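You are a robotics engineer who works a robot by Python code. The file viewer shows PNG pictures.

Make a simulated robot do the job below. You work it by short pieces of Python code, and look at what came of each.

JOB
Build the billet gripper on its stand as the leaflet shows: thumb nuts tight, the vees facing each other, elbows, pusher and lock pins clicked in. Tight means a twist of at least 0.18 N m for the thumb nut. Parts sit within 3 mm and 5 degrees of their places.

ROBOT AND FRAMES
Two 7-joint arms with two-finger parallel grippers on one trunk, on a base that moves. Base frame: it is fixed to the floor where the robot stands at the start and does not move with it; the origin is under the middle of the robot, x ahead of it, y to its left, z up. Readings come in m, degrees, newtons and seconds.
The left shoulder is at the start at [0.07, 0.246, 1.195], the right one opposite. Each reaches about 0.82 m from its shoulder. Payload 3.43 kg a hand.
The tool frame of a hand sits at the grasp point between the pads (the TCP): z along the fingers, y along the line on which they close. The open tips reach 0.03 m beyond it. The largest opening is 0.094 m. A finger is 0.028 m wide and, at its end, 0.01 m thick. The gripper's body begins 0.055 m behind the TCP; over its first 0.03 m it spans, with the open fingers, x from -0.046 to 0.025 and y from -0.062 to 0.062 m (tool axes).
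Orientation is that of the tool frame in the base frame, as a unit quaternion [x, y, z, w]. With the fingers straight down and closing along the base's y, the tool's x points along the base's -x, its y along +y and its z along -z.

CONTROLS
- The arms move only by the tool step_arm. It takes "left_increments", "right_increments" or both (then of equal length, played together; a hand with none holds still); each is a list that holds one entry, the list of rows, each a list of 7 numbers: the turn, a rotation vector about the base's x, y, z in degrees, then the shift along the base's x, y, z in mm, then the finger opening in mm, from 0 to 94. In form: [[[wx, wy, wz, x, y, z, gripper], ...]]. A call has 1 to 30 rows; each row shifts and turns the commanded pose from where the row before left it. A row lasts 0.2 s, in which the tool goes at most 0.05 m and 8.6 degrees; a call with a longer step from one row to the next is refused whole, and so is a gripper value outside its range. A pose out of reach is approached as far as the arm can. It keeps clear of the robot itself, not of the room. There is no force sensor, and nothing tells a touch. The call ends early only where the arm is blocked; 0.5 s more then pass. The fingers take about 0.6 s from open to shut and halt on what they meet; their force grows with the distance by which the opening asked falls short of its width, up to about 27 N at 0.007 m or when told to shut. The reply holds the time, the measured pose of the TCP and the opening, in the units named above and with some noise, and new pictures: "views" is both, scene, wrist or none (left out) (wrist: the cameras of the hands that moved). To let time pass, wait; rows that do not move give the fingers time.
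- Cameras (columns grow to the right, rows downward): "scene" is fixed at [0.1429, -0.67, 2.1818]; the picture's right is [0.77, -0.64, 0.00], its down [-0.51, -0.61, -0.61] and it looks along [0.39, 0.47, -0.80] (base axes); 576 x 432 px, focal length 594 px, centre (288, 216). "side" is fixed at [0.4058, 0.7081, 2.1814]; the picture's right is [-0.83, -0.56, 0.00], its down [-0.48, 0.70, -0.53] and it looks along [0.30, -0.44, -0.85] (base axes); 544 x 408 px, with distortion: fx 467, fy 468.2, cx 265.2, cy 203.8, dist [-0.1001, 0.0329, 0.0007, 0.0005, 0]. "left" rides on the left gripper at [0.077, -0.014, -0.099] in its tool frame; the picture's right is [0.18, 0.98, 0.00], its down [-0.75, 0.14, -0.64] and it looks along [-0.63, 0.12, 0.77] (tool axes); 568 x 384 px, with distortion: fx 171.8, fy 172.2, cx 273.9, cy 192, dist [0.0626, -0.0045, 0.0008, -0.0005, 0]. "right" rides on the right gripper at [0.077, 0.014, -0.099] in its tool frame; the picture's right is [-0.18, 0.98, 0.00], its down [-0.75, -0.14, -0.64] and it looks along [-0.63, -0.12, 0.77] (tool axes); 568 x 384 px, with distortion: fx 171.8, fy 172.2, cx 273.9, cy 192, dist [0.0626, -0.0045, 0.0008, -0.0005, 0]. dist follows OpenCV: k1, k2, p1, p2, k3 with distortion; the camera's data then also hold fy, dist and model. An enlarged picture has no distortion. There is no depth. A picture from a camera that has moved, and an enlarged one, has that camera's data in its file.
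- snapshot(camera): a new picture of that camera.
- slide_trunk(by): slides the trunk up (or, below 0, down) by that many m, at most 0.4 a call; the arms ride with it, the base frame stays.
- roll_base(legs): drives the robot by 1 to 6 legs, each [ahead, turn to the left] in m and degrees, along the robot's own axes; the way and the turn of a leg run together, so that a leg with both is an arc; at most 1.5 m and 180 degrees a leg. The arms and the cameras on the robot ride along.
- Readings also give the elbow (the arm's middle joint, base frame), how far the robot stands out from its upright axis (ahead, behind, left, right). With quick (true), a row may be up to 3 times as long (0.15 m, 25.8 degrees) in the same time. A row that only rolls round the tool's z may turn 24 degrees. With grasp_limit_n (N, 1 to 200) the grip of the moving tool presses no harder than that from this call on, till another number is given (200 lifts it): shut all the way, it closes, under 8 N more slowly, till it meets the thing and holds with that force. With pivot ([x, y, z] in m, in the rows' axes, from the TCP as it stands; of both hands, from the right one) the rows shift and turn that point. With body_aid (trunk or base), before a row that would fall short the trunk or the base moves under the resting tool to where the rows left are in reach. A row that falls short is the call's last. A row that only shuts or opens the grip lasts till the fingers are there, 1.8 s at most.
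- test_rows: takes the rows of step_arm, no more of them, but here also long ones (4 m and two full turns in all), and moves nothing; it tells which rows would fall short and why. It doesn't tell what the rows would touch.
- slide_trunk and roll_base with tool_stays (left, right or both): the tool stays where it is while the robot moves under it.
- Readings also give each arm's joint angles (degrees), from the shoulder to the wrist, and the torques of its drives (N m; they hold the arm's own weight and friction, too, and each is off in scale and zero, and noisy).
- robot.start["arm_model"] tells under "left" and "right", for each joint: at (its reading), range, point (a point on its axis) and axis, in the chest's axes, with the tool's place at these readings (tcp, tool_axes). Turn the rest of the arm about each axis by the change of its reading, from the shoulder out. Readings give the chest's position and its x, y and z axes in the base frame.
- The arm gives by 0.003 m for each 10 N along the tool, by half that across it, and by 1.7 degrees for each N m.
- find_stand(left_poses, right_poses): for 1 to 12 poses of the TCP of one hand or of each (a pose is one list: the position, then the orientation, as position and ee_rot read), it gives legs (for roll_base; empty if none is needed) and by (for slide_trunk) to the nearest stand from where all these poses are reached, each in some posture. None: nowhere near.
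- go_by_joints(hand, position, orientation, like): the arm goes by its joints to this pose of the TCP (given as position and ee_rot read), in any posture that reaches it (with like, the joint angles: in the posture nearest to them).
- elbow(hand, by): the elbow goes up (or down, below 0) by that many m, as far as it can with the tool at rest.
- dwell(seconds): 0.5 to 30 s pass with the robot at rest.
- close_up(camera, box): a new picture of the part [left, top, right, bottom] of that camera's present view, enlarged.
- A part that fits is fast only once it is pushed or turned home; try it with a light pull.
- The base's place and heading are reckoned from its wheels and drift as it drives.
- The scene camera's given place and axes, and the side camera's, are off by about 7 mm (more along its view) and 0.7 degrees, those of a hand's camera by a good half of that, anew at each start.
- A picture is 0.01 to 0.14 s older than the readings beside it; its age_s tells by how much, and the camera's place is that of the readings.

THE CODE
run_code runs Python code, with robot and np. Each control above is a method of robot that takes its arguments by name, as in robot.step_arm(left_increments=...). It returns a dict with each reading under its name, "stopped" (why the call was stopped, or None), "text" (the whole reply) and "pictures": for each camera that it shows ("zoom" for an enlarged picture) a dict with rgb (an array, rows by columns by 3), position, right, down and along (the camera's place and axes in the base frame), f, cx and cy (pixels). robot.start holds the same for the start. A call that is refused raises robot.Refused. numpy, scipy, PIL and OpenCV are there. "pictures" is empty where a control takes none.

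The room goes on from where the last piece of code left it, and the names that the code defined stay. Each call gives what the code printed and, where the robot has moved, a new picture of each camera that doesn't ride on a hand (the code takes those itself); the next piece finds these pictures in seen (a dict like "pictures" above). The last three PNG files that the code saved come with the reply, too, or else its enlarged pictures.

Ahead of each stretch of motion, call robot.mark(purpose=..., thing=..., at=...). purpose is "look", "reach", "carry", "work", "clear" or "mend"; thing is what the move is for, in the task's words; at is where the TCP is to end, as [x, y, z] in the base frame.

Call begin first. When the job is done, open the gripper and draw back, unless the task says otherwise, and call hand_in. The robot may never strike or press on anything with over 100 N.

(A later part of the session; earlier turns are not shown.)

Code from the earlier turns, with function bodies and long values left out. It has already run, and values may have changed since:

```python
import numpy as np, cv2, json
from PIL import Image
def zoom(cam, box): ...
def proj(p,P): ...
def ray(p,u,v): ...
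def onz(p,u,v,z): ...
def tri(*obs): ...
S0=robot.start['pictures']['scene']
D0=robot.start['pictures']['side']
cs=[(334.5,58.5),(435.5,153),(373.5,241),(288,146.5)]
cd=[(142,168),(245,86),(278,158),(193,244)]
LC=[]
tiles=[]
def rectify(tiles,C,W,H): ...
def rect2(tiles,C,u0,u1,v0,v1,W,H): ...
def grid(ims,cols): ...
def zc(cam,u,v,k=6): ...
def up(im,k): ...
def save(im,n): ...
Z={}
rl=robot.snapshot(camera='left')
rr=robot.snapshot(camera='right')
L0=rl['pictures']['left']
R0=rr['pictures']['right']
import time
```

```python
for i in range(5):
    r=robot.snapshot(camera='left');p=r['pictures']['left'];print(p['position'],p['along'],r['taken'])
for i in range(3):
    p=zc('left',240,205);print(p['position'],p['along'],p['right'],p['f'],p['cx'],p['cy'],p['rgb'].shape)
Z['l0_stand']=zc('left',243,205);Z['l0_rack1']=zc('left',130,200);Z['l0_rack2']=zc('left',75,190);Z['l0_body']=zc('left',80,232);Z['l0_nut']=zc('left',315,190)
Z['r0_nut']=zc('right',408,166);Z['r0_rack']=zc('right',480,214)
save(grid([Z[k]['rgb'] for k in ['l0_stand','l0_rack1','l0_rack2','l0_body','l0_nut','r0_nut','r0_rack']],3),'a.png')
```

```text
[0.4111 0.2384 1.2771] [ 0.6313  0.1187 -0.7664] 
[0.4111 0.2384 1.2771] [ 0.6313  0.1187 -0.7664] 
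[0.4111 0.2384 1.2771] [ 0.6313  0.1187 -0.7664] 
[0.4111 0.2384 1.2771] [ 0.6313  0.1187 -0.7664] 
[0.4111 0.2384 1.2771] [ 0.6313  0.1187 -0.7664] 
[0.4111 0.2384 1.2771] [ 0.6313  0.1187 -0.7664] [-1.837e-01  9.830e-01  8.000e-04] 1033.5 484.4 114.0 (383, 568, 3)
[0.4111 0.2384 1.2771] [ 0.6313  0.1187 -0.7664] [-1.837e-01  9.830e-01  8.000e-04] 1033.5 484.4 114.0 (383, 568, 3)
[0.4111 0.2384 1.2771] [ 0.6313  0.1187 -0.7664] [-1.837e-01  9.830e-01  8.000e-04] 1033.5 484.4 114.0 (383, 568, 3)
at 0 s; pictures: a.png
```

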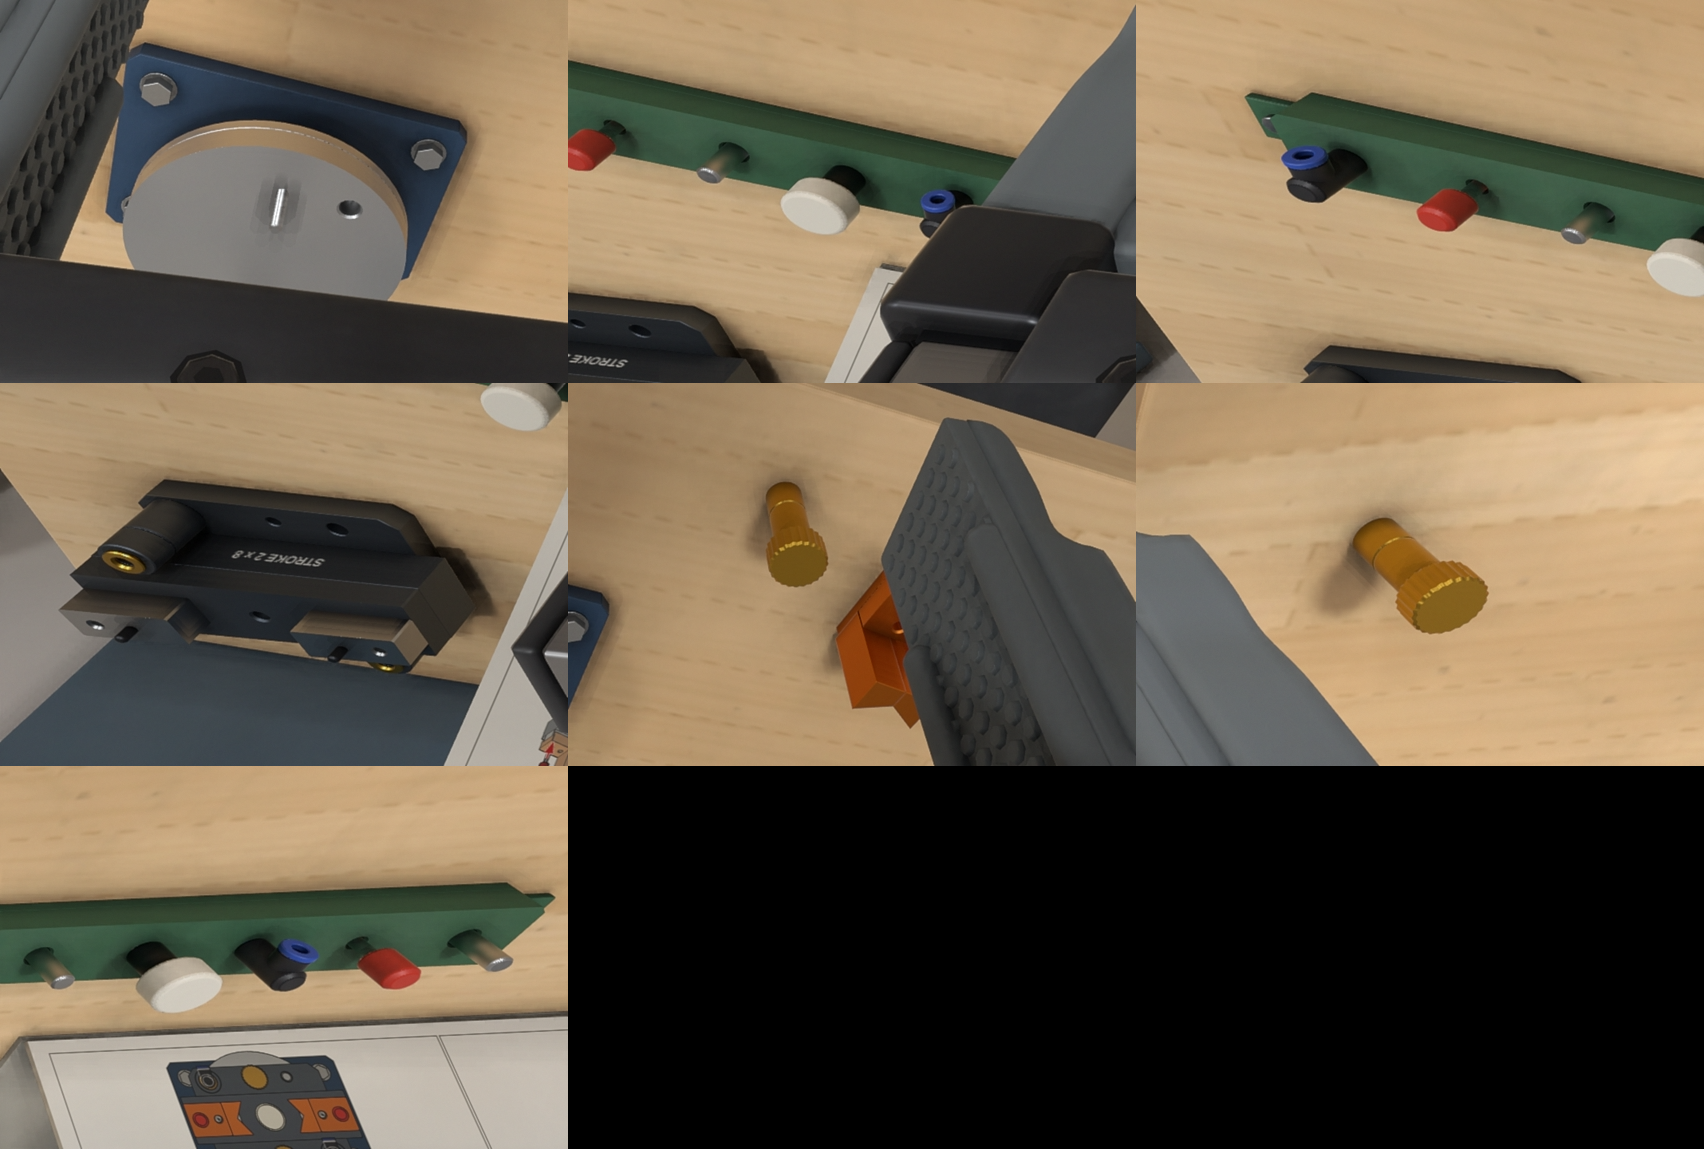

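```python
from scipy.spatial.transform import Rotation as Rot
from scipy.optimize import least_squares
np.set_printoptions(precision=4,suppress=True,linewidth=160)
for k in Z:
    Z[k]['cam']={'s':'scene','d':'side','l':'left','r':'right'}[k[0]]
    Z[k]['shot']=k.split('_')[0]
print(Z['d_stand']['rgb'].shape)
OBS=[]
def add(k,off,**pts):
    for n,(u,v) in pts.items():
        OBS[:]=[o for o in OBS if not(o[0]==k and o[1]==n)]
        OBS.append((k,n,u-off[0],v-off[1]))
add('s_stand',(0,0),holeA=(176,149),holeB=(396,170),studA=(206,166),studB=(360,96),boltRN=(283,356),boltRF=(441,281),scr1=(554,347))
add('s_body',(576,0),b_c=(877,188),b_portF=(850,71),b_portN=(905,315),b_hL=(760,66),b_hR=(1018,278),b_pL=(794,83),b_pR=(986,241),b_dow=(741,235),b_stud=(796,284))
add('s_rack1',(1152,0),dow1=(1357,88),red1=(1420,154),elb1=(1485,234),push=(1551,308),dow2=(1618,405),scr1=(1310,71))
add('s_rack2',(0,432),dow2=(214,537),red2=(286,612),elb2=(361,704),scr2=(404,813))
add('s_jaw1',(576,432),j1o=(824,616),j1i=(858,605),nut1=(844,696),j1a=(855,522),j1b=(894,512),j1c=(918,556),j1d=(879,567))
add('s_jaw2',(1152,432),j2i=(1444,667),j2o=(1461,688),j2a=(1388,593),j2b=(1443,570),j2c=(1463,592),j2d=(1408,615))
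add('s_nut2',(0,0),nut2=(288,188))
add('d_stand',(0,0),holeA=(290,254),holeB=(258,71),studA=(335,188),studB=(211,91),boltRN=(429,161),boltLN=(248,348),boltLF=(121,242))
add('d_body',(544,0),b_c=(809,189),b_portF=(712,212),b_portN=(905,167),b_hL=(746,246),b_hR=(870,102),b_pL=(762,219),b_pR=(855,113),b_dow=(835,288),b_stud=(864,256))
add('d_rack1',(1088,0),dow1=(1286,265),red1=(1348,199),elb1=(1407,144),push=(1466,84),dow2=(1521,40),scr1=(1241,335))
add('d_rack2',(0,410),dow2=(240,618),red2=(296,559),elb2=(349,510),scr2=(382,507),push=(185,663),elb1=(127,723),red1=(68,778))
add('d_jaw1',(544,410),j1o=(769,678),j1i=(745,650),nut1=(929,560),j1b=(672,602),j1c=(729,556),j1d=(754,588),j1a=(698,633))
add('d_jaw2',(1088,410),j2o=(1398,584),j2a=(1336,630),j2b=(1291,592),j2c=(1322,567))
add('d_nut2',(576,0),nut2=(851,190))
add('l0_stand',(0,0),holeA=(350,208),boltRN=(156,93),boltLN=(428,157),studA=(276,223))
add('l0_rack1',(568,0),dow2=(710,175),push=(818,212))
add('l0_rack2',(1136,0),dow2=(1574,236),red2=(1440,217),elb2=(1306,191))
add('l0_body',(0,383),b_c=(259,616),b_portN=(123,562),b_hL=(380,653),b_hR=(96,625),b_dow=(337,529),b_stud=(273,521))
add('l0_nut',(568,383),nut1=(797,567))
add('r0_nut',(1136,383),nut2=(1449,608))
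add('r0_rack',(0,766),dow2=(63,982),push=(184,990),elb1=(290,982),red1=(400,978),dow1=(500,964))
CAL={c:np.zeros(6) for c in ['scene','side','left','right']}
SH={}
def corr(p,cal=None,sh=None):
    c=CAL[p['cam']] if cal is None else cal
    R=np.stack([p['right'],p['down'],p['along']],1)
    U,_,Vt=np.linalg.svd(R);R=U@Vt
    pos=p['position']+R@c[:3];R2=R@Rot.from_rotvec(c[3:]).as_matrix()
    s=SH.get(p.get('shot')) if sh is None else sh
    if s is not None:
        pos=pos+s[:3];R2=Rot.from_rotvec(s[3:]).as_matrix()@R2
    q=dict(p);q['position']=pos;q['right']=R2[:,0];q['down']=R2[:,1];q['along']=R2[:,2]
    return q
PT={}
EXTRA=[]
def BA(verbose=True,sig_px=1.0,sp=0.0004,sr=0.08):
    names=sorted({o[1] for o in OBS if len({Z[q[0]]['shot'] for q in OBS if q[1]==o[1]})>1})
    obs=[o for o in OBS if o[1] in names]
    shots=sorted({Z[o[0]]['shot'] for o in obs if Z[o[0]]['cam'] in('left','right')})
    cams=list(CAL)
    X0=[PT[n] if n in PT else tri(*[(corr(Z[o[0]]),o[2],o[3]) for o in obs if o[1]==n])[0] for n in names]
    x0=np.concatenate([CAL[c] for c in cams]+[SH.get(s,np.zeros(6)) for s in shots]+X0)
    keys=sorted({o[0] for o in obs})
    idx={k:[i for i,o in enumerate(obs) if o[0]==k] for k in keys}
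    ni=np.array([names.index(o[1]) for o in obs]);uv=np.array([o[2:4] for o in obs],float)
    n0=24+6*len(shots)
    def f(x):
        cal={c:x[6*i:6*i+6] for i,c in enumerate(cams)}
        sh={s:x[24+6*i:30+6*i] for i,s in enumerate(shots)}
        X=x[n0:].reshape(-1,3)
        r=np.zeros((len(obs),2))
        for k in keys:
            q=corr(Z[k],cal[Z[k]['cam']],sh.get(Z[k]['shot'],np.zeros(6)))
            r[idx[k]]=proj(q,X[ni[idx[k]]])-uv[idx[k]]
        pr=[]
        for c in cams:
            s=(np.array([.006,.006,.012]+[np.radians(.6)]*3) if c in('scene','side') else np.array([.003]*3+[np.radians(.35)]*3))
            pr.append(cal[c]/s)
        for s in shots: pr.append(sh[s]/np.array([sp]*3+[np.radians(sr)]*3))
        P=dict(zip(names,X))
        ex=[np.atleast_1d(e(P,cal)) for e in EXTRA]
        return np.concatenate([r.ravel()/sig_px]+pr+ex)
    s=least_squares(f,x0,x_scale=1e-3,loss='soft_l1',f_scale=2.0)
    x=s.x
    for i,c in enumerate(cams):CAL[c]=x[6*i:6*i+6]
    for i,k in enumerate(shots):SH[k]=x[24+6*i:30+6*i]
    cov=np.linalg.inv(s.jac.T@s.jac);sd=np.sqrt(np.diag(cov))
    for i,n in enumerate(names):PT[n]=x[n0+3*i:n0+3*i+3]
    r=f(x)[:2*len(obs)].reshape(-1,2)*sig_px
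    print('rms',np.sqrt((r**2).mean()))
    for o,e in zip(obs,r):
        if np.abs(e).max()>2.5:print('  out',o,e)
    for i,c in enumerate(cams):print(c,CAL[c][:3]*1e3,np.degrees(CAL[c][3:]),'sd',np.round(sd[6*i:6*i+3]*1e3,2))
    if verbose:
        for i,n in enumerate(names):print(n,np.round(PT[n]*1e3,1),np.round(sd[n0+3*i:n0+3*i+3]*1e3,1))
        for k in shots:print(k,np.round(SH[k][:3]*1e3,2),np.round(np.degrees(SH[k][3:]),2))
EXTRA.append(lambda P,c:np.array([P['holeA'][2]-P['holeB'][2],P['studA'][2]-P['studB'][2],P['nut1'][2]-P['nut2'][2],P['j1o'][2]-P['j2o'][2],P['scr1'][2]-P['scr2'][2],P['red1'][2]-P['red2'][2],P['b_hL'][2]-P['b_hR'][2],P['boltLN'][2]-P['boltRN'][2]])/0.0002)
BA()
```

```text
(410, 544, 3)
rms 0.5538489823816243
  out ('d_stand', 'studA', 335, 188) [1.0275 3.087 ]
scene [4.0432 0.255  5.587 ] [-0.0216  0.2352 -0.7361] sd [3.84 4.06 5.76]
side [-4.1571  7.2042  8.7743] [-0.1944  0.1945 -0.0815] sd [4.3  4.23 6.04]
left [-0.2788  0.4561 -1.0186] [ 0.1444 -0.0564 -0.1251] sd [2.59 2.34 2.61]
right [-0.7322 -0.2181 -0.8468] [-0.1048 -0.1078  0.189 ] sd [2.76 2.46 2.64]
b_c [1021.2 -298.2  919.6] [4.2 3.2 3.6]
b_dow [ 980.9 -266.8  885.1] [4.  3.1 3.6]
b_hL [1021.2 -228.   933.1] [4.1 3.2 3.5]
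b_hR [1023.1 -368.6  933.1] [4.2 3.4 3.5]
b_pL [1021.  -245.9  940. ] [4.1 3.2 3.5]
b_pR [1022.4 -350.1  939.6] [4.2 3.3 3.6]
b_portF [1059.5 -249.8  919.2] [4.3 3.3 3.6]
b_portN [ 982.9 -347.1  918.5] [4.1 3.2 3.6]
b_stud [ 980.2 -298.8  885.1] [4.  3.2 3.6]
boltLN [760.5 283.9 889.8] [3.4 3.2 3.3]
boltRN [743.7 148.  889.9] [3.2 2.8 3.3]
dow1 [844.9  43.  907.5] [3.4 2.9 3.4]
dow2 [ 819.1 -155.7  907.6] [3.3 2.7 3.3]
elb1 [832.1 -56.2 912.9] [3.4 2.7 3.3]
elb2 [ 806.5 -255.   913.1] [3.3 2.8 3.3]
holeA [759.7 247.5 934.1] [3.2 3.1 3.2]
holeB [831.2 173.4 934.1] [3.4 3.1 3.2]
j1a [738.7 458.8 930.7] [3.5 3.8 3.4]
j1b [758.  453.6 929.4] [3.5 3.8 3.4]
j1c [749.7 421.3 929.5] [3.5 3.6 3.3]
j1d [730.8 427.1 929.4] [3.4 3.6 3.3]
j1i [725.9 444.9 891.9] [3.5 3.7 3.5]
j1o [708.6 449.3 891.9] [3.4 3.7 3.5]
j2a [1016.7  415.3  930.1] [4.3 4.1 3.6]
j2b [1050.1  411.9  929.2] [4.4 4.1 3.6]
j2c [1047.2  392.5  929.1] [4.4 4.  3.6]
j2o [1026.9  368.3  891.9] [4.4 4.  3.5]
nut1 [672.1 370.  926.8] [3.2 3.4 3.2]
nut2 [ 617.4 -287.1  926.8] [2.8 2.5 3.2]
push [ 825.8 -105.8  916. ] [3.3 2.7 3.3]
red1 [838.6  -6.9 913.6] [3.4 2.8 3.3]
red2 [ 812.8 -204.6  913.6] [3.3 2.7 3.3]
scr1 [849.5  79.4 880.2] [3.5 2.9 3.5]
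scr2 [ 801.3 -291.9  880.2] [3.4 2.8 3.5]
studA [754.5 215.4 954.8] [3.2 3.  3.2]
studB [836.  205.  954.8] [3.4 3.1 3.2]
l0 [-0.   -0.01  0.02] [-0.01  0.01  0.  ]
r0 [-0.01 -0.01  0.01] [ 0.   -0.01 -0.01]
at 0 s; pictures: none, as the robot has not moved
```

```python
S0['cam']='scene';S0['shot']='s';D0['cam']='side';D0['shot']='d';L0['cam']='left';L0['shot']='l0';R0['cam']='right';R0['shot']='r0'
zt=0.875
print('corner right',onz(corr(S0),366,389,zt),onz(corr(D0),413,165,zt),onz(corr(R0),900/2.5,303/2.5,zt))
print('corner left',onz(corr(S0),141,78,zt),onz(corr(L0),1143/2.5,505/2.5,zt))
print('back',onz(corr(S0),527,283,zt),onz(corr(S0),274,31,zt),onz(corr(D0),5,309,zt))
print('leg R foot',onz(corr(R0),783/2.5,203/2.5,0),onz(corr(L0),428/2.5,140/2.5,0))
print('leg L foot',onz(corr(S0),173,245,0),onz(corr(L0),858/2.5,300/2.5,0))
a=zoom('side',[340,270,544,408]);b=zoom('scene',[0,230,270,432]);c=zoom('scene',[100,130,370,332])
save(grid([up(a['rgb'],1.5),up(b['rgb'],1.5),up(c['rgb'],1.5)],2),'a.png')
def qdown(yaw): return list((Rot.from_euler('z',yaw,degrees=True)*Rot.from_quat([0,1,0,0])).as_quat())
def pose(p,yaw): return [float(v) for v in list(p)+qdown(yaw)]
for nm,kw in dict(
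 allR=dict(right_poses=[pose([1.021,-.298,.93],0),pose([.795,.21,1.02],-7),pose([.617,-.287,.93],0)]),
 allL=dict(left_poses=[pose([1.03,.39,.93],0),pose([.795,.21,1.02],-7),pose([.813,-.205,.93],0)]),
 bodyR=dict(right_poses=[pose([1.021,-.298,.93],0)]),
 both=dict(right_poses=[pose([1.021,-.298,.93],0),pose([.795,.21,1.02],-7)],left_poses=[pose([1.03,.39,.93],0),pose([.795,.21,1.02],-7)])).items():
    try: print(nm,robot.find_stand(**kw)['text'])
    except Exception as e: print(nm,e)
```

```text
corner right [ 0.6144 -0.4036  0.875 ] [ 0.518  -0.3785  0.875 ] [ 0.5031 -0.3892  0.875 ]
corner left [0.776 0.843 0.875] [0.6763 0.8505 0.875 ]
back [ 1.1276 -0.4628  0.875 ] [1.2847 0.7684 0.875 ] [1.2859 0.7749 0.875 ]
leg R foot [ 0.5623 -0.3412  0.    ] [ 0.5819 -0.3234  0.    ]
leg L foot [0.7214 0.7917 0.    ] [0.7161 0.7929 0.    ]
allR legs: [[0.0, 23.2], [0.5712, 0.0], [0.0, -23.2]]
by: 0.0
allL legs: [[0.375, 0.0], [0.0, -30.0]]
by: -0.1
bodyR legs: [[0.45, 0.0]]
by: 0.0
both legs: [[0.0, 15.9], [0.546, 0.0], [0.0, -15.9]]
by: 0.0
at 0 s; pictures: scene, side, a.png
```

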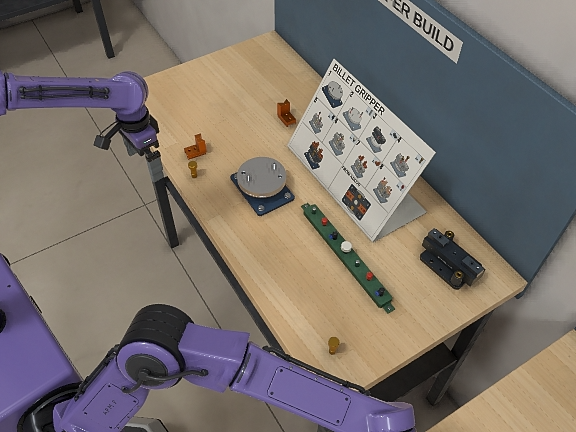

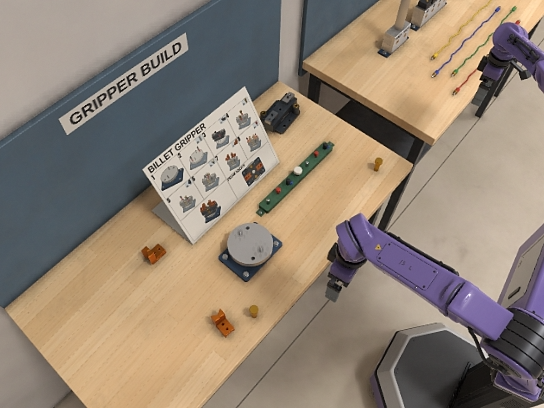

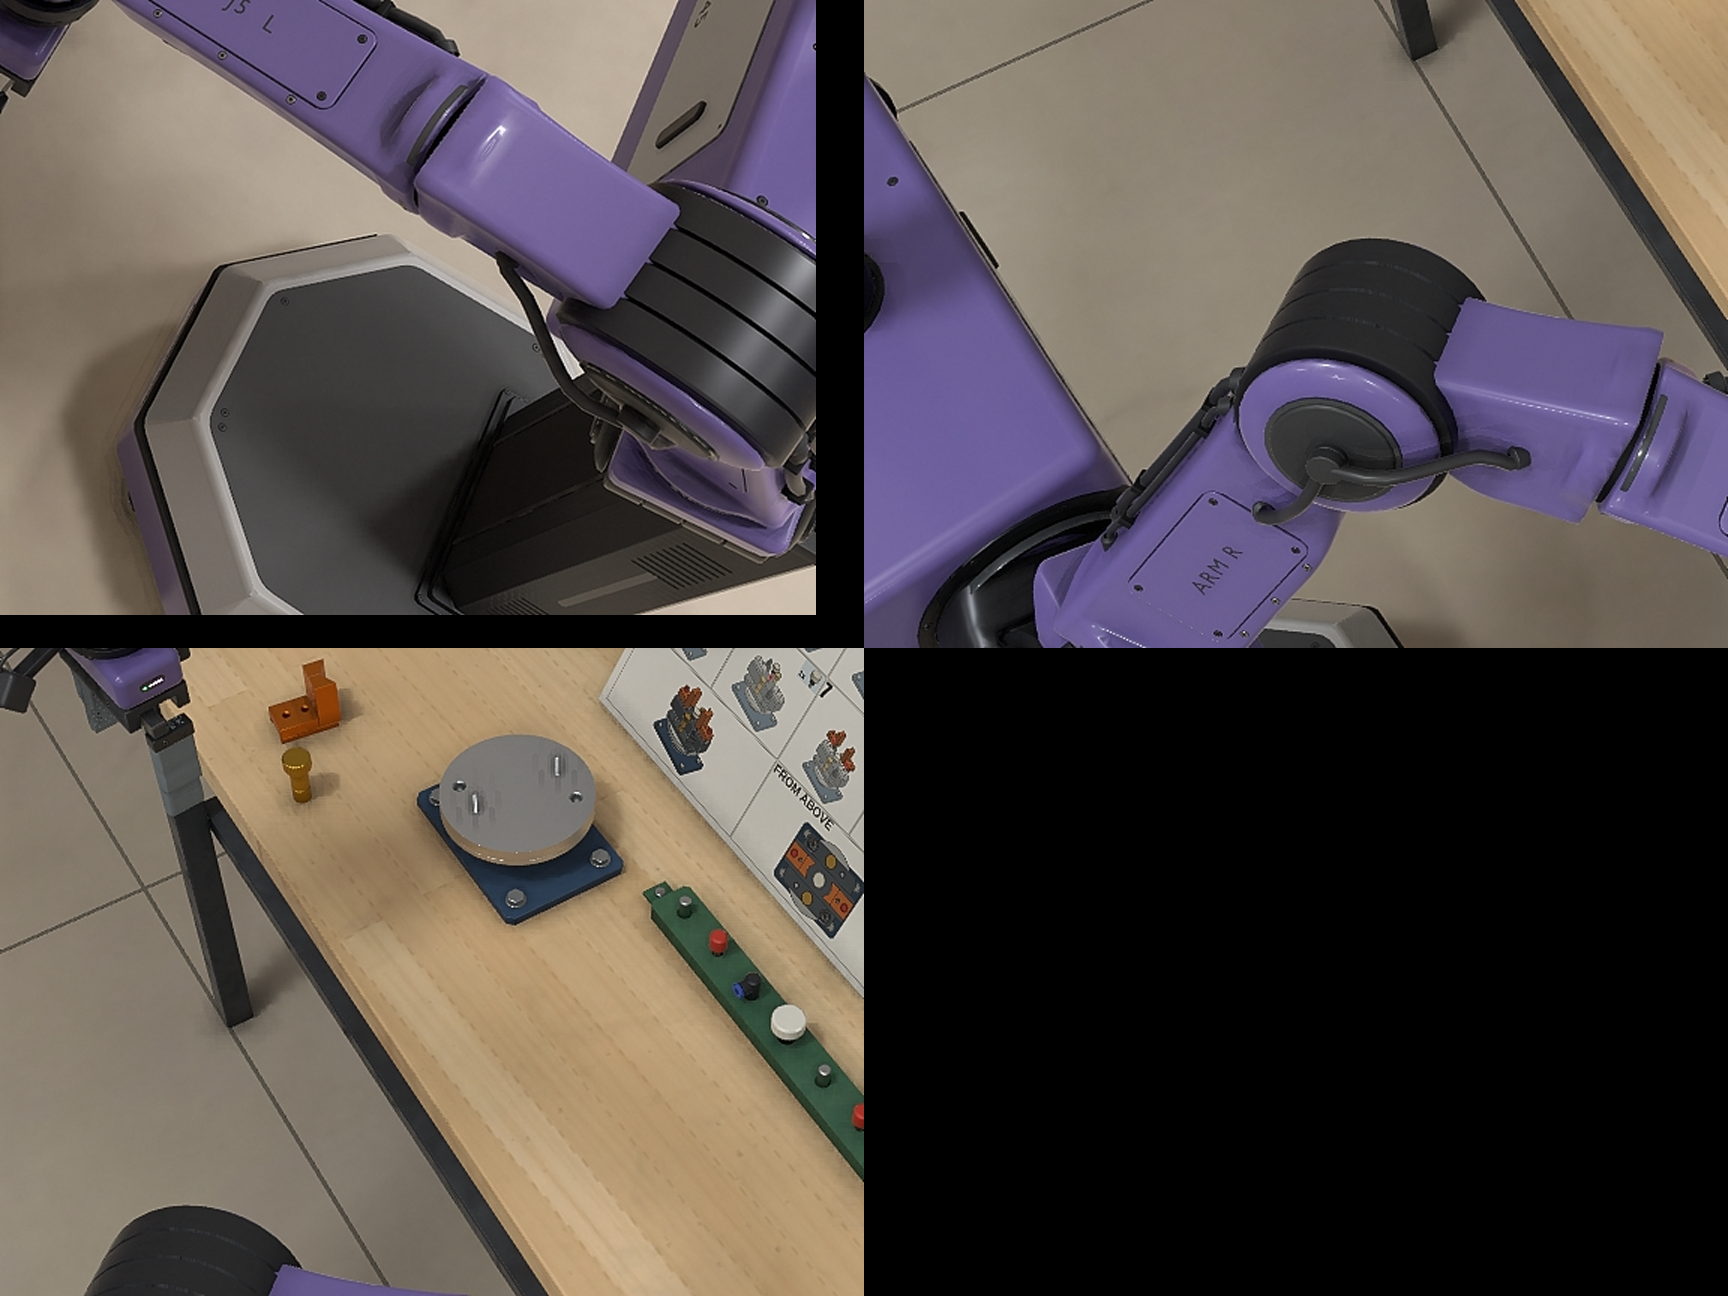

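```python
for q,cam in((a,'side'),(b,'scene'),(c,'scene')): q['cam']=cam
for z in (0.1,0.15,0.2,0.25,0.3,0.35):
    print(z,'shelf S',onz(corr(c),215/1.5,(810-648)/1.5,z),onz(corr(c),520/1.5,(1290-648)/1.5,z),'L',onz(corr(L0),905/2.5,372/2.5,z),onz(corr(L0),315/2.5,170/2.5,z),'R',onz(corr(R0),868/2.5,262/2.5,z))
for z in (0.1,0.2,0.25,0.3):
    print(z,'base',onz(corr(a),215/1.5,266/1.5,z),onz(corr(a),135/1.5,418/1.5,z),onz(corr(a),378/1.5,235/1.5,z),'S',onz(corr(b),(1378-864)/1.5,607/1.5,z))
a2=zoom('side',[470,200,544,330]);a3=zoom('scene',[340,300,520,432]);a4=zc('left',330,150,3);a5=zc('right',330,120,3)
save(grid([a2['rgb'],a3['rgb'],a4['rgb'],a5['rgb']],2),'a.png')
```

```text
0.1 shelf S [0.8703 1.0461 0.1   ] [0.745  0.1733 0.1   ] L [0.8562 0.9717 0.1   ] [ 0.6733 -0.5216  0.1   ] R [ 0.7066 -0.1603  0.1   ]
0.15 shelf S [0.8529 1.0048 0.15  ] [0.7306 0.153  0.15  ] L [0.8373 0.9406 0.15  ] [ 0.6621 -0.4894  0.15  ] R [ 0.6911 -0.177   0.15  ]
0.2 shelf S [0.8355 0.9635 0.2   ] [0.7163 0.1327 0.2   ] L [0.8184 0.9094 0.2   ] [ 0.651  -0.4571  0.2   ] R [ 0.6755 -0.1936  0.2   ]
0.25 shelf S [0.8181 0.9222 0.25  ] [0.7019 0.1124 0.25  ] L [0.7995 0.8783 0.25  ] [ 0.6399 -0.4249  0.25  ] R [ 0.6599 -0.2103  0.25  ]
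0.3 shelf S [0.8008 0.8809 0.3   ] [0.6875 0.0921 0.3   ] L [0.7806 0.8472 0.3   ] [ 0.6287 -0.3927  0.3   ] R [ 0.6443 -0.2269  0.3   ]
0.35 shelf S [0.7834 0.8395 0.35  ] [0.6732 0.0718 0.35  ] L [0.7617 0.816  0.35  ] [ 0.6176 -0.3604  0.35  ] R [ 0.6287 -0.2436  0.35  ]
0.1 base [ 0.2545 -0.1288  0.1   ] [0.2542 0.0804 0.1   ] [ 0.1088 -0.2726  0.1   ] S [0.2614 0.1297 0.1   ]
0.2 base [ 0.2619 -0.0882  0.2   ] [0.2616 0.1109 0.2   ] [ 0.1233 -0.225   0.2   ] S [0.256  0.0912 0.2   ]
0.25 base [ 0.2656 -0.0679  0.25  ] [0.2653 0.1261 0.25  ] [ 0.1305 -0.2013  0.25  ] S [0.2533 0.0719 0.25  ]
0.3 base [ 0.2694 -0.0476  0.3   ] [0.2691 0.1414 0.3   ] [ 0.1378 -0.1775  0.3   ] S [0.2505 0.0527 0.3   ]
at 0 s; pictures: a.png
```

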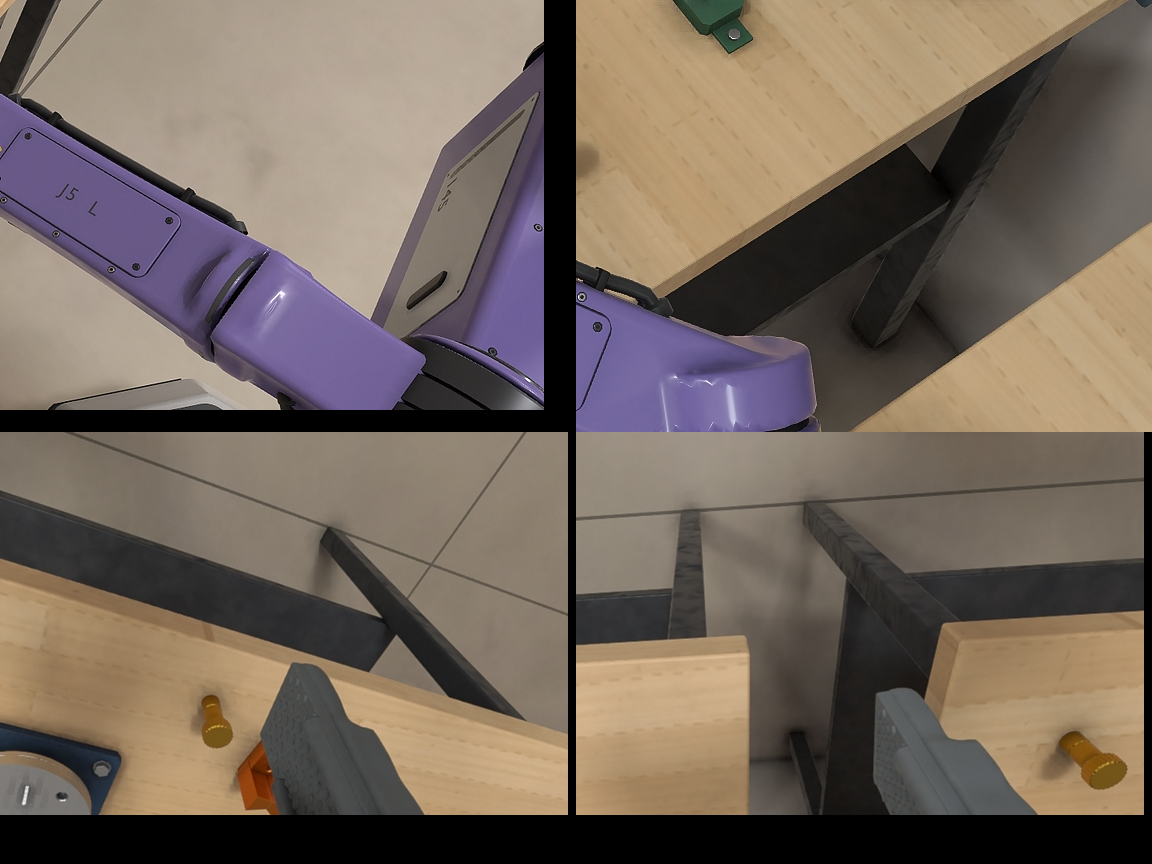

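```python
a2['cam']='side'
for z in (0.2,0.25,0.3): print('col',z,onz(corr(a),500/1.5,392/1.5,z),onz(corr(a),415/1.5,595/1.5,z))
for z in (0.9,1.0,1.1,1.2,1.3,1.35,1.4): print('chest',z,onz(corr(a2),442,150,z),onz(corr(a2),375,315,z),onz(corr(a2),537,92,z),'S',onz(corr(b),(890-864)/1.5,115/1.5,z),onz(corr(b),(1120-864)/1.5,470/1.5,z))
AM=robot.start['arm_model']
def fk(h,q,full=False):
    m=AM[h];R=np.eye(3);t=np.zeros(3);pts=[];axs=[]
    for i in range(7):
        ax=np.array(m['axis'][i]);ax=ax/np.linalg.norm(ax);p=np.array(m['point'][i])
        pts.append(R@p+t);axs.append(R@ax)
        Ri=Rot.from_rotvec(ax*np.radians(q[i]-m['at'][i])).as_matrix()
        t=R@(p-Ri@p)+t;R=R@Ri
    P=R@np.array(m['tcp'])+t;A=R@np.array(m['tool_axes']).T
    return (P,A,np.array(pts),np.array(axs)) if full else (P,A)
def jac(h,q):
    P,A,pts,axs=fk(h,q,True)
    return np.vstack([np.cross(axs,P-pts).T,axs.T])
def Rd(yaw): return Rot.from_quat(qdown(yaw)).as_matrix()
def ik(h,P,A,q0,base=(0,0,0),cz=1.195,w=1e-4):
    Rb=Rot.from_euler('z',base[2],degrees=True).as_matrix()
    Pl=Rb.T@(np.array(P)-np.array([base[0],base[1],cz]));Al=Rb.T@A
    rg=np.array(AM[h]['range']);q0=np.clip(q0,rg[:,0]+3.01,rg[:,1]-3.01)
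    def f(q):
        p,a=fk(h,q)
        return np.concatenate([(p-Pl)*10,Rot.from_matrix(a@Al.T).as_rotvec(),(q-q0)*w])
    s=least_squares(f,q0,bounds=(rg[:,0]+3,rg[:,1]-3))
    return s.x,np.linalg.norm(f(s.x)[:3])*100,np.degrees(np.linalg.norm(f(s.x)[3:6]))
qL0=np.array(AM['left']['at']);qR0=np.array(AM['right']['at'])
for base in [(0.36,0,0),(0.36,0,15),(0.38,0.05,10),(0.38,0.1,-7)]:
    print(base)
    for nm,h,P,y in [('body','right',[1.021,-.298,.93],90),('body','right',[1.021,-.298,.93],-90),('stand','right',[.795,.21,1.02],83),('stand','right',[.795,.21,1.02],-7),('nut2','right',[.617,-.287,.94],0),
       ('stand','left',[.795,.21,1.02],-7),('jaw2','left',[1.03,.40,.94],0),('elb2','left',[.806,-.255,.93],-7),('nut2','left',[.617,-.287,.94],-60)]:
        q,e,er=ik(h,P,Rd(y),qL0 if h=='left' else qR0,base);print('  ',nm,h,y,np.round(q),round(e,1),round(er,1))
```

```text
col 0.2 [-0.0554 -0.1366  0.2   ] [-0.0566  0.1065  0.2   ]
col 0.25 [-0.0436 -0.1151  0.25  ] [-0.0448  0.1218  0.25  ]
col 0.3 [-0.0319 -0.0936  0.3   ] [-0.033   0.1372  0.3   ]
chest 0.9 [ 0.1012 -0.2554  0.9   ] [ 0.0992 -0.0503  0.9   ] [ 0.0415 -0.3754  0.9   ] S [0.1271 0.3962 0.9   ] [0.1295 0.0168 0.9   ]
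chest 1.0 [ 0.1254 -0.1793  1.    ] [0.1236 0.0097 1.    ] [ 0.0704 -0.2898  1.    ] S [0.1287 0.3127 1.    ] [ 0.131  -0.0369  1.    ]
chest 1.1 [ 0.1496 -0.1031  1.1   ] [0.1479 0.0697 1.1   ] [ 0.0993 -0.2043  1.1   ] S [0.1304 0.2292 1.1   ] [ 0.1324 -0.0907  1.1   ]
chest 1.2 [ 0.1738 -0.027   1.2   ] [0.1723 0.1296 1.2   ] [ 0.1282 -0.1187  1.2   ] S [0.132  0.1457 1.2   ] [ 0.1339 -0.1445  1.2   ]
chest 1.3 [0.198  0.0491 1.3   ] [0.1966 0.1896 1.3   ] [ 0.1571 -0.0331  1.3   ] S [0.1336 0.0622 1.3   ] [ 0.1353 -0.1983  1.3   ]
chest 1.35 [0.2101 0.0872 1.35  ] [0.2088 0.2196 1.35  ] [0.1715 0.0097 1.35  ] S [0.1345 0.0205 1.35  ] [ 0.1361 -0.2252  1.35  ]
chest 1.4 [0.2222 0.1253 1.4   ] [0.221  0.2496 1.4   ] [0.1859 0.0525 1.4   ] S [ 0.1353 -0.0212  1.4   ] [ 0.1368 -0.2521  1.4   ]
(0.36, 0, 0)
   body right 90 [105.  -5. -24.  46.  48. -75. -84.] 0.0 0.0
   body right -90 [102. -10. -37.  46.  65. -79.  93.] 0.0 0.0
   stand right 83 [  93.  -20.   90.   58.  -54. -107.   29.] 2.0 2.2
   stand right -7 [  93.  -20.   90.   58.  -53. -107.  119.] 2.0 2.2
   nut2 right 0 [147. -20. -17. 141.  59. -44. -41.] 14.4 15.6
   stand left -7 [156.  14.  13. 120. -14. -49.  33.] 0.0 0.0
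   jaw2 left 0 [ 96.  18.  16.  24.   7. -87.  15.] 0.0 0.0
   elb2 left -7 [ 77. -20.  90.  57. -78. -87.  96.] 13.2 13.7
   nut2 left -60 [ 69. -20.  90.  84. -84. -92.  70.] 17.0 17.9
(0.36, 0, 15)
   body right 90 [120.  11. -24.  72.  35. -59. -93.] 0.0 0.0
   body right -90 [112.  -2. -42.  72.  67. -68.  76.] 0.0 0.0
   stand right 83 [135. -20.  38.  77.   2. -67.  -0.] 0.0 0.0
   stand right -7 [135. -20.  38.  77.   2. -67.  90.] 0.0 0.0
   nut2 right 0 [119. -20. -49. 141.  87. -75. -61.] 24.5 26.6
   stand left -7 [145.   2.  27. 104.  -8. -55.  30.] 0.0 0.0
   jaw2 left 0 [ 89.  -1.  14.  11.   7. -77.  11.] 13.5 13.8
   elb2 left -7 [ 69. -20.  90.  69. -97. -64.  85.] 40.0 34.8
   nut2 left -60 [  52.  -20.   90.   91. -106.  -80.   55.] 35.4 34.8
(0.38, 0.05, 10)
   body right 90 [119.  11. -23.  69.  35. -60. -97.] 0.0 0.0
   body right -90 [111.  -2. -42.  69.  66. -69.  73.] 0.0 0.0
   stand right 83 [142. -20.  40.  87.   3. -62.  -6.] 0.0 0.0
   stand right -7 [142. -20.  40.  87.   3. -62.  84.] 0.0 0.0
   nut2 right 0 [110. -20. -59. 141.  99. -84. -74.] 19.9 21.7
   stand left -7 [150.   1.  28. 112.  -7. -51.  36.] 0.0 0.0
   jaw2 left 0 [ 90.   1.  18.  11.   9. -92.  21.] 1.7 1.8
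   elb2 left -7 [ 68. -20.  90.  68. -99. -61.  89.] 45.3 37.6
   nut2 left -60 [  49.  -20.   90.   89. -113.  -72.   55.] 44.8 41.3
(0.38, 0.1, -7)
   body right 90 [ 94.   1. -29.  23.  55. -88. -83.] 0.0 0.0
   body right -90 [ 93.  -1. -36.  23.  64. -89.  96.] 0.0 0.0
   stand right 83 [129. -20.  56.  78. -16. -72.   2.] 0.0 0.0
   stand right -7 [129. -20.  56.  78. -16. -72.  92.] 0.0 0.0
   nut2 right 0 [143. -16. -32. 141.  74. -41. -77.] 4.5 4.8
   stand left -7 [160.   6.  18. 126.  -7. -44.  41.] 0.0 0.0
   jaw2 left 0 [119.  23.   9.  65.  -6. -65.  22.] 0.0 0.0
   elb2 left -7 [ 76. -20.  90.  56. -86. -72.  97.] 27.1 25.5
   nut2 left -60 [ 66. -20.  90.  79. -97. -71.  65.] 35.8 33.2
at 0 s; pictures: none, as the robot has not moved
```

```python
def rodb(ax,th):
    K=np.array([[0,-ax[2],ax[1]],[ax[2],0,-ax[0]],[-ax[1],ax[0],0]])
    return np.eye(3)+np.sin(th)[:,None,None]*K+(1-np.cos(th))[:,None,None]*(K@K)
def fkb(h,Q):
    m=AM[h];n=len(Q);R=np.tile(np.eye(3),(n,1,1));t=np.zeros((n,3));pts=[];axs=[]
    for i in range(7):
        ax=np.array(m['axis'][i]);ax=ax/np.linalg.norm(ax);p=np.array(m['point'][i])
        pts.append(R@p+t);axs.append(R@ax)
        Ri=rodb(ax,np.radians(Q[:,i]-m['at'][i]))
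        t=np.einsum('nij,nj->ni',R,p-Ri@p)+t;R=R@Ri
    P=R@np.array(m['tcp'])+t;A=R@np.array(m['tool_axes']).T
    return P,A,np.stack(pts,1),np.stack(axs,1)
def margin_b(h,Pl):
    # tool straight down, free roll; best margin over swivel
    rg=np.array(AM[h]['range']);n=len(Pl)
    Q=np.tile(np.array([140,0,15 if h=='left' else -15,90,0,-70,0.]),(n,1))
    for it in range(120):
        P,A,pts,axs=fkb(h,Q)
        J=np.concatenate([np.cross(axs,P[:,None]-pts)*3,axs[:,:,:2]],2).transpose(0,2,1)[:,:,:6]
        e=np.concatenate([(Pl-P)*3,np.cross(A[:,:,2],[0,0,-1])[:,:2]],1)
        Jp=J.transpose(0,2,1)@np.linalg.inv(J@J.transpose(0,2,1)+1e-4*np.eye(5))
        g=(np.exp(-(Q-rg[:,0])/10)-np.exp(-(rg[:,1]-Q)/10))[:,:6]*0.05*(it<110)
        dq=np.einsum('nij,nj->ni',Jp,e)+g-np.einsum('nij,nj->ni',Jp@J,g)
        dq=np.degrees(dq);dq*=np.minimum(1,8/np.abs(dq).max(1))[:,None]
        Q[:,:6]+=dq;Q=np.clip(Q,rg[:,0],rg[:,1])
    mg=np.minimum(Q-rg[:,0]-np.array([0,0,0,20,0,0,0]),rg[:,1]-Q)[:,:6].min(1)
    err=np.linalg.norm(e,axis=1)
    return np.where(err<0.003,mg,-err*300-20),Q
tasks=[('body','right',[1.021,-.298,.93]),('standR','right',[.795,.21,1.04]),('studAR','right',[.754,.215,1.0]),('nut2','right',[.617,-.287,.94]),
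 ('standL','left',[.836,.205,1.0]),('jaw2','left',[1.03,.40,.94]),('jaw1','left',[.74,.44,.94]),('nut1','left',[.672,.37,.94])]
G=np.array([(x,y,hd,cz) for x in np.arange(.32,.47,.02) for y in np.arange(0,.25,.03) for hd in (-10,-5,0,5,10,15) for cz in (1.195,1.25)])
M=[]
for nm,h,P in tasks:
    d=np.array(P)-np.stack([G[:,0],G[:,1],G[:,3]],1);cs_,sn=np.cos(np.radians(G[:,2])),np.sin(np.radians(G[:,2]))
    Pl=np.stack([cs_*d[:,0]+sn*d[:,1],-sn*d[:,0]+cs_*d[:,1],d[:,2]],1)
    M.append(margin_b(h,Pl)[0])
M=np.array(M).T
print([t[0] for t in tasks])
for i in np.argsort(-M.min(1))[:20]:print(G[i],np.round(M[i]))
```

```text
['body', 'standR', 'studAR', 'nut2', 'standL', 'jaw2', 'jaw1', 'nut1']
[ 0.4   0.21 10.    1.25] [26. 21. 17. 12. 16.  7. 18.  7.]
[ 0.4    0.24  10.     1.195] [23. 14. 13. 14. 14. 11. 15.  6.]
[ 0.42  0.18 15.    1.25] [46. 19. 16.  6. 15.  7. 18.  6.]
[ 0.4   0.18 10.    1.25] [33. 21. 16.  7. 17.  9. 17.  6.]
[ 0.42   0.24  15.     1.195] [37. 11.  6. 14. 12.  9. 16.  7.]
[0.38 0.18 5.   1.25] [13. 20. 17.  9. 19. 12. 17.  5.]
[ 0.42   0.21  15.     1.195] [41. 13. 10.  8. 14. 12. 15.  4.]
[0.38 0.15 5.   1.25] [21. 18. 16.  4. 21. 12. 18.  4.]
[ 0.42  0.21 10.    1.25] [35. 19. 16. 11. 16. 18. 14.  4.]
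[ 0.4    0.21  10.     1.195] [31. 17. 17.  8. 17. 15. 14.  4.]
[ 0.42  0.21 15.    1.25] [40. 16. 12. 12. 14.  4. 17.  5.]
[0.4  0.21 5.   1.25] [17. 21. 16. 12. 18. 21. 13.  4.]
[0.38  0.21  5.    1.195] [10. 21. 22. 10. 19. 17. 14.  3.]
[ 0.42  0.24 10.    1.25] [27. 16. 12. 16. 14. 15. 14.  3.]
[0.4  0.24 5.   1.25] [ 3. 21. 17. 16. 16. 19. 14.  5.]
[ 0.44   0.24  15.     1.195] [39.  9.  3. 13. 12. 14. 12.  3.]
[ 0.44  0.18 15.    1.25] [45. 17. 14.  5. 16. 16. 14.  3.]
[ 0.42   0.24  10.     1.195] [32. 14. 10. 13. 15. 17. 11.  3.]
[0.42 0.24 5.   1.25] [19. 20. 16. 15. 16. 21. 10.  3.]
[ 0.44  0.21 15.    1.25] [46. 13.  9. 11. 14. 14. 14.  2.]
at 0 s; pictures: none, as the robot has not moved
```

```python
def rows_from(p0,R0_,wps,g=50):
    rows=[];p=np.array(p0,float);R=R0_
    for P,A in wps:
        rv=Rot.from_matrix(A@R.T).as_rotvec(degrees=True)
        rows.append([float(v) for v in list(rv)+list((np.array(P)-p)*1e3)+[g]]);p=np.array(P,float);R=A
    return rows
def tolocal(base,P,y):
    Rb=Rot.from_euler('z',base[2],degrees=True).as_matrix()
    return Rb.T@(np.array(P)-np.array([base[0],base[1],0])),Rd(y-base[2])
seqR=[([.845,.043,1.0],-7),([.845,.043,.925],-7),([.76,.247,1.0],-7),([.76,.247,.96],-7),([.819,-.156,.925],-7),([.831,.173,.96],-7),([.9,-.2,1.02],50),([1.021,-.298,1.0],91),([1.021,-.298,.925],91),([.8,-.1,1.03],88),([.795,.21,1.05],83),([.795,.21,.98],83),([.7,-.1,1.05],83),([.617,-.287,1.0],83),([.617,-.287,.94],83),([.754,.215,1.05],83),([.754,.215,1.01],83)]
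seqL=[([.672,.37,1.0],-90),([.672,.37,.94],-90),([.836,.205,1.04],-90),([.836,.205,1.0],-90),([.745,.44,1.0],-14),([.745,.44,.94],-14),([.80,.245,1.05],-97),([1.033,.402,1.02],-96),([1.033,.402,.94],-96),([.79,.175,1.05],-97)]
for base in [(0.39,0.19,7),(0.385,0.17,8),(0.40,0.20,10)]:
    print(base)
    for h,seq in(('right',seqR),('left',seqL)):
        rows=rows_from(robot.start[h+'_position'],Rd(0),[tolocal(base,*s) for s in seq])
        try: print(h,robot.test_rows(**{h+'_increments':[rows]})['text'])
        except Exception as e: print(h,e)
```

```text
(0.39, 0.19, 7)
right right hand would fall short: row 4, 13, 14, 15, 16 (row 4: the arm would meet the robot's body; short by 0.009 m and 0.0 degrees; another posture of the arm reaches the last pose; with body_aid the robot looks for a place from which the rows are in reach)
left every row is in reach
(0.385, 0.17, 8)
right right hand would fall short: row 13, 14, 15, 16 (row 13: joint 4 at its end (1 is at the shoulder); short by 0.108 m and 0.0 degrees; another posture of the arm reaches the last pose; with body_aid the robot looks for a place from which the rows are in reach)
left every row is in reach
(0.4, 0.2, 10)
right right hand would fall short: row 11, 12, 13, 14, 15, 16, 17 (row 11: the arm would meet the robot's body; short by 0.213 m and 4.0 degrees; another posture of the arm reaches the last pose; with body_aid the robot looks for a place from which the rows are in reach)
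left every row is in reach
at 0 s; pictures: scene, side
```

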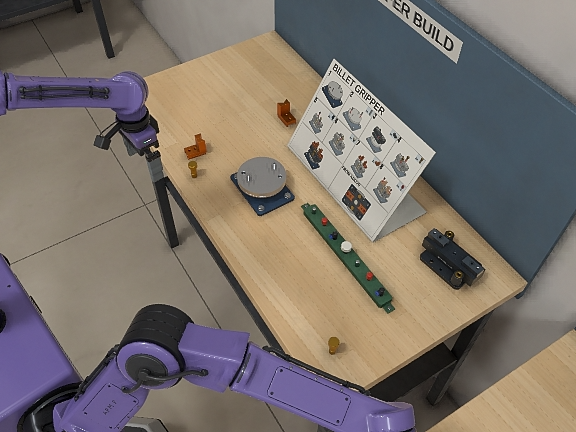

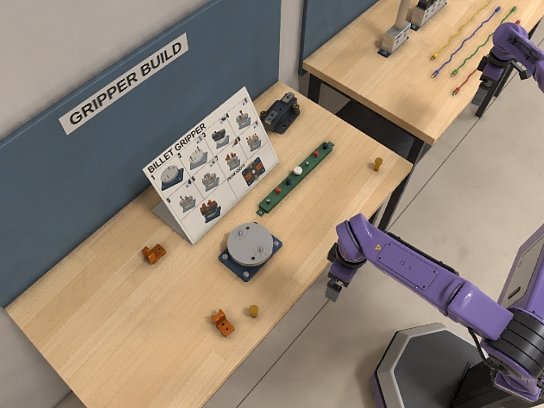

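```python
seqR=[([.845,.043,1.0],-7),([.845,.043,.925],-7),([.76,.247,1.0],-7),([.76,.247,.96],-7),([.819,-.156,.925],-7),([.831,.173,.96],-7),([.9,-.2,1.02],50),([1.021,-.298,1.0],91),([1.021,-.298,.925],91),([.82,-.1,1.03],88),([.795,.21,1.03],83),([.795,.21,.98],83),([.78,-.15,1.03],83),([.617,-.287,.98],83),([.617,-.287,.94],83),([.78,-.15,1.0],83),([.754,.215,1.05],83),([.754,.215,1.01],83)]
def tl(base,P,y):
    p,A=tolocal(base,P,y);p[2]-=base[3];return p,A
t0=time.time()
for base in [(x,y,hd,dz) for dz in(0,0.05) for x,y,hd in [(.37,.17,8),(.37,.2,5),(.37,.2,9),(.39,.2,5),(.39,.23,5),(.39,.23,9),(.38,.15,4),(.36,.14,8),(.41,.25,6)]]:
    out=[]
    for h,seq in(('right',seqR),('left',seqL)):
        rows=rows_from(robot.start[h+'_position'],Rd(0),[tl(base,*s) for s in seq])
        try: out.append(robot.test_rows(**{h+'_increments':[rows]})['text'].split('; another')[0].replace('hand would fall short:','').split('; with body')[0][:150])
        except Exception as e: out.append(str(e))
    print(base,out)
print(time.time()-t0)
```

```text
(0.37, 0.17, 8, 0) ['row 18 goes too far', 'left  row 9 (row 9: the arm is stretched; short by 0.039 m and 0.0 degrees']
(0.37, 0.2, 5, 0) ['row 18 goes too far', 'every row is in reach']
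(0.37, 0.2, 9, 0) ['every row is in reach', 'left  row 8, 9 (row 8: the arm is stretched; short by 0.011 m and 0.0 degrees']
(0.39, 0.2, 5, 0) ['row 18 goes too far', 'left  row 1, 2 (row 1: joint 4 at its end (1 is at the shoulder); short by 0.011 m and 3.0 degrees']
(0.39, 0.23, 5, 0) ['right  row 17, 18 (row 17: joint 1 at its end (1 is at the shoulder); short by 0.197 m and 0.0 degrees', 'every row is in reach']
(0.39, 0.23, 9, 0) ["right  row 17, 18 (row 17: the arm would meet the robot's body; short by 0.201 m and 0.0 degrees", 'every row is in reach']
(0.38, 0.15, 4, 0) ['row 17 goes too far', 'left  row 1, 2 (row 1: joint 4 at its end (1 is at the shoulder); short by 0.017 m and 6.0 degrees']
(0.36, 0.14, 8, 0) ['row 17 goes too far', 'left  row 8, 9 (row 8: the arm is stretched; short by 0.014 m and 0.0 degrees']
(0.41, 0.25, 6, 0) ["right  row 17, 18 (row 17: the arm would meet the robot's body; short by 0.212 m and 0.0 degrees", 'every row is in reach']
(0.37, 0.17, 8, 0.05) ['row 17 goes too far', 'left  row 8, 9 (row 8: the arm is stretched; short by 0.003 m and 0.0 degrees']
(0.37, 0.2, 5, 0.05) ['row 18 goes too far', 'every row is in reach']
(0.37, 0.2, 9, 0.05) ['row 18 goes too far', 'left  row 8, 9 (row 8: the arm is stretched; short by 0.012 m and 0.0 degrees']
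(0.39, 0.2, 5, 0.05) ['row 18 goes too far', 'every row is in reach']
(0.39, 0.23, 5, 0.05) ['row 18 goes too far', 'every row is in reach']
(0.39, 0.23, 9, 0.05) ["right  row 3 (row 3: the arm would meet the robot's body; short by 0.083 m and 0.0 degrees", 'every row is in reach']
(0.38, 0.15, 4, 0.05) ['row 17 goes too far', 'left  row 1 (row 1: joint 4 at its end (1 is at the shoulder); short by 0.01 m and 3.0 degrees']
(0.36, 0.14, 8, 0.05) ['row 17 goes too far', 'left  row 8, 9 (row 8: the arm is stretched; short by 0.015 m and 0.0 degrees']
(0.41, 0.25, 6, 0.05) ["right  row 3 (row 3: the arm would meet the robot's body; short by 0.082 m and 0.0 degrees", 'every row is in reach']
22.484973430633545
at 0 s; pictures: scene, side
```

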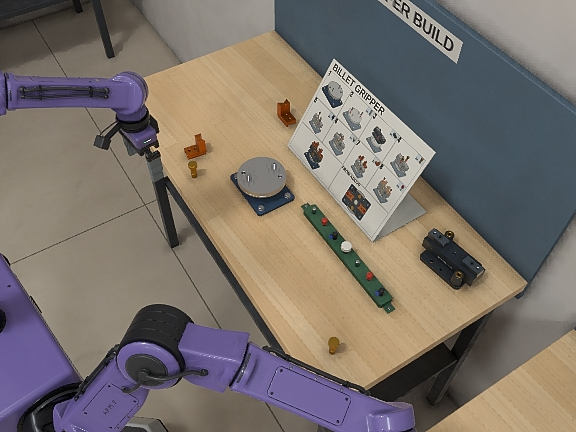

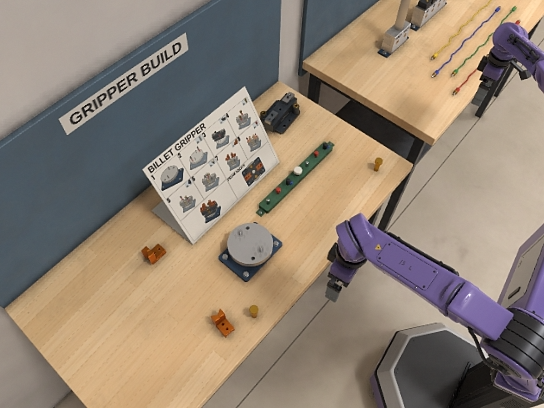

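```python
def arcs(legs,n=20):
    x=y=0;h=np.radians(0.1);out=[]
    for s,t in legs:
        for i in range(n):
            dh=np.radians(t)/n;x+=s/n*np.cos(h+dh/2);y+=s/n*np.sin(h+dh/2);h+=dh;out.append((x,y,np.degrees(h)))
    return np.array(out)
from scipy.optimize import fsolve
for s1 in (0.05,0.1,0.15,0.2):
    sol=fsolve(lambda v:arcs([(s1,v[0]),(v[1],6.4-v[0])])[-1,:2]-[.385,.195],[45,.3])
    A=arcs([(s1,sol[0]),(sol[1],6.4-sol[0])]);hh=np.radians(A[:,2])
    Hx=A[:,0]+.4245*np.cos(hh)+.5587*np.sin(hh);Hy=A[:,1]+.4245*np.sin(hh)-.5587*np.cos(hh)
    i=Hx.argmax();print(s1,sol,Hx[i],Hy[i],Hx[-1],Hy[-1])
for a_,b_ in zip(cs,cd): print(tri((corr(S0),*a_),(corr(D0),*b_)))
```

```text
0.05 [47.8436  0.3915] 0.8700178882668347 -0.31205383152202903 0.8700178882668347 -0.31205383152202903
0.1 [48.5622  0.3423] 0.8723282738025611 -0.2641538768156316 0.8700178882535987 -0.31205383150699517
0.15 [49.2795  0.2931] 0.885531675586801 -0.19391418591594883 0.8700178882668408 -0.31205383152203325
0.2 [49.9956  0.2438] 0.9079818974603546 -0.13193453574194203 0.8700178882669205 -0.3120538315221715
(array([1.107 , 0.2743, 1.1401]), [0.0009344527945382529, 0.0009344527945386254])
(array([ 1.0567, -0.142 ,  1.1384]), [0.00014763569664671923, 0.00014763569664681987])
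(array([ 0.9127, -0.1271,  0.8875]), [0.005051339645161089, 0.005051339645161073])
(array([0.9575, 0.2906, 0.8762]), [0.00039145678708683797, 0.00039145678708698244])
at 0 s; pictures: none, as the robot has not moved
```

```python
robot.mark(purpose='reach',thing='dowel pin',at=[0.845,0.043,0.925])
r=robot.roll_base(legs=[[0.15,49.3],[0.293,-42.9]])
print(r['text'])
LAST=r
def snap(cam,shot):
    p=robot.snapshot(camera=cam)['pictures'][cam];p['cam']=cam;p['shot']=shot;Z[shot]=p;return p
p=snap('left','l1');q=snap('right','r1')
save(grid([up(p['rgb'],1.5),up(q['rgb'],1.5)],2),'a.png')
```

```text
clock: 5.0
left_position: [0.8434, 0.5024, 1.1776]
left_ee_rot: [-0.058, 0.998, 0.001, 0.0]
left_finger_gap: 0.0942
left_joint angles: [164.2, 17.0, 11.9, 98.5, 3.3, -83.0, 38.6]
left_joint torques: [13.08, -2.25, 2.97, -7.47, 0.01, -0.08, -0.04]
left_elbow: [0.5219, 0.5373, 1.455]
right_position: [0.8731, -0.3124, 1.1565]
right_ee_rot: [-0.057, 0.998, 0.0, -0.001]
right_finger_gap: 0.0939
right_joint angles: [148.9, 5.3, -51.5, 86.2, 46.4, -84.2, -31.7]
right_joint torques: [13.84, -6.93, -3.28, -8.6, 0.01, -0.18, 0.09]
right_elbow: [0.6507, -0.072, 1.4317]
trunk travel left (down, up): [-0.775, 0.065]
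robot x, y, heading: [0.3878, 0.1963, 6.4]
stands out: [0.55, 0.272, 0.389, 0.622]
chest position: [0.3861, 0.1945, 1.1934]
chest axes: [[0.9933, 0.1152, -0.001], [-0.1152, 0.9933, 0.0007], [0.001, -0.0006, 1.0]]
at 5 s; pictures: scene, side, a.png
```

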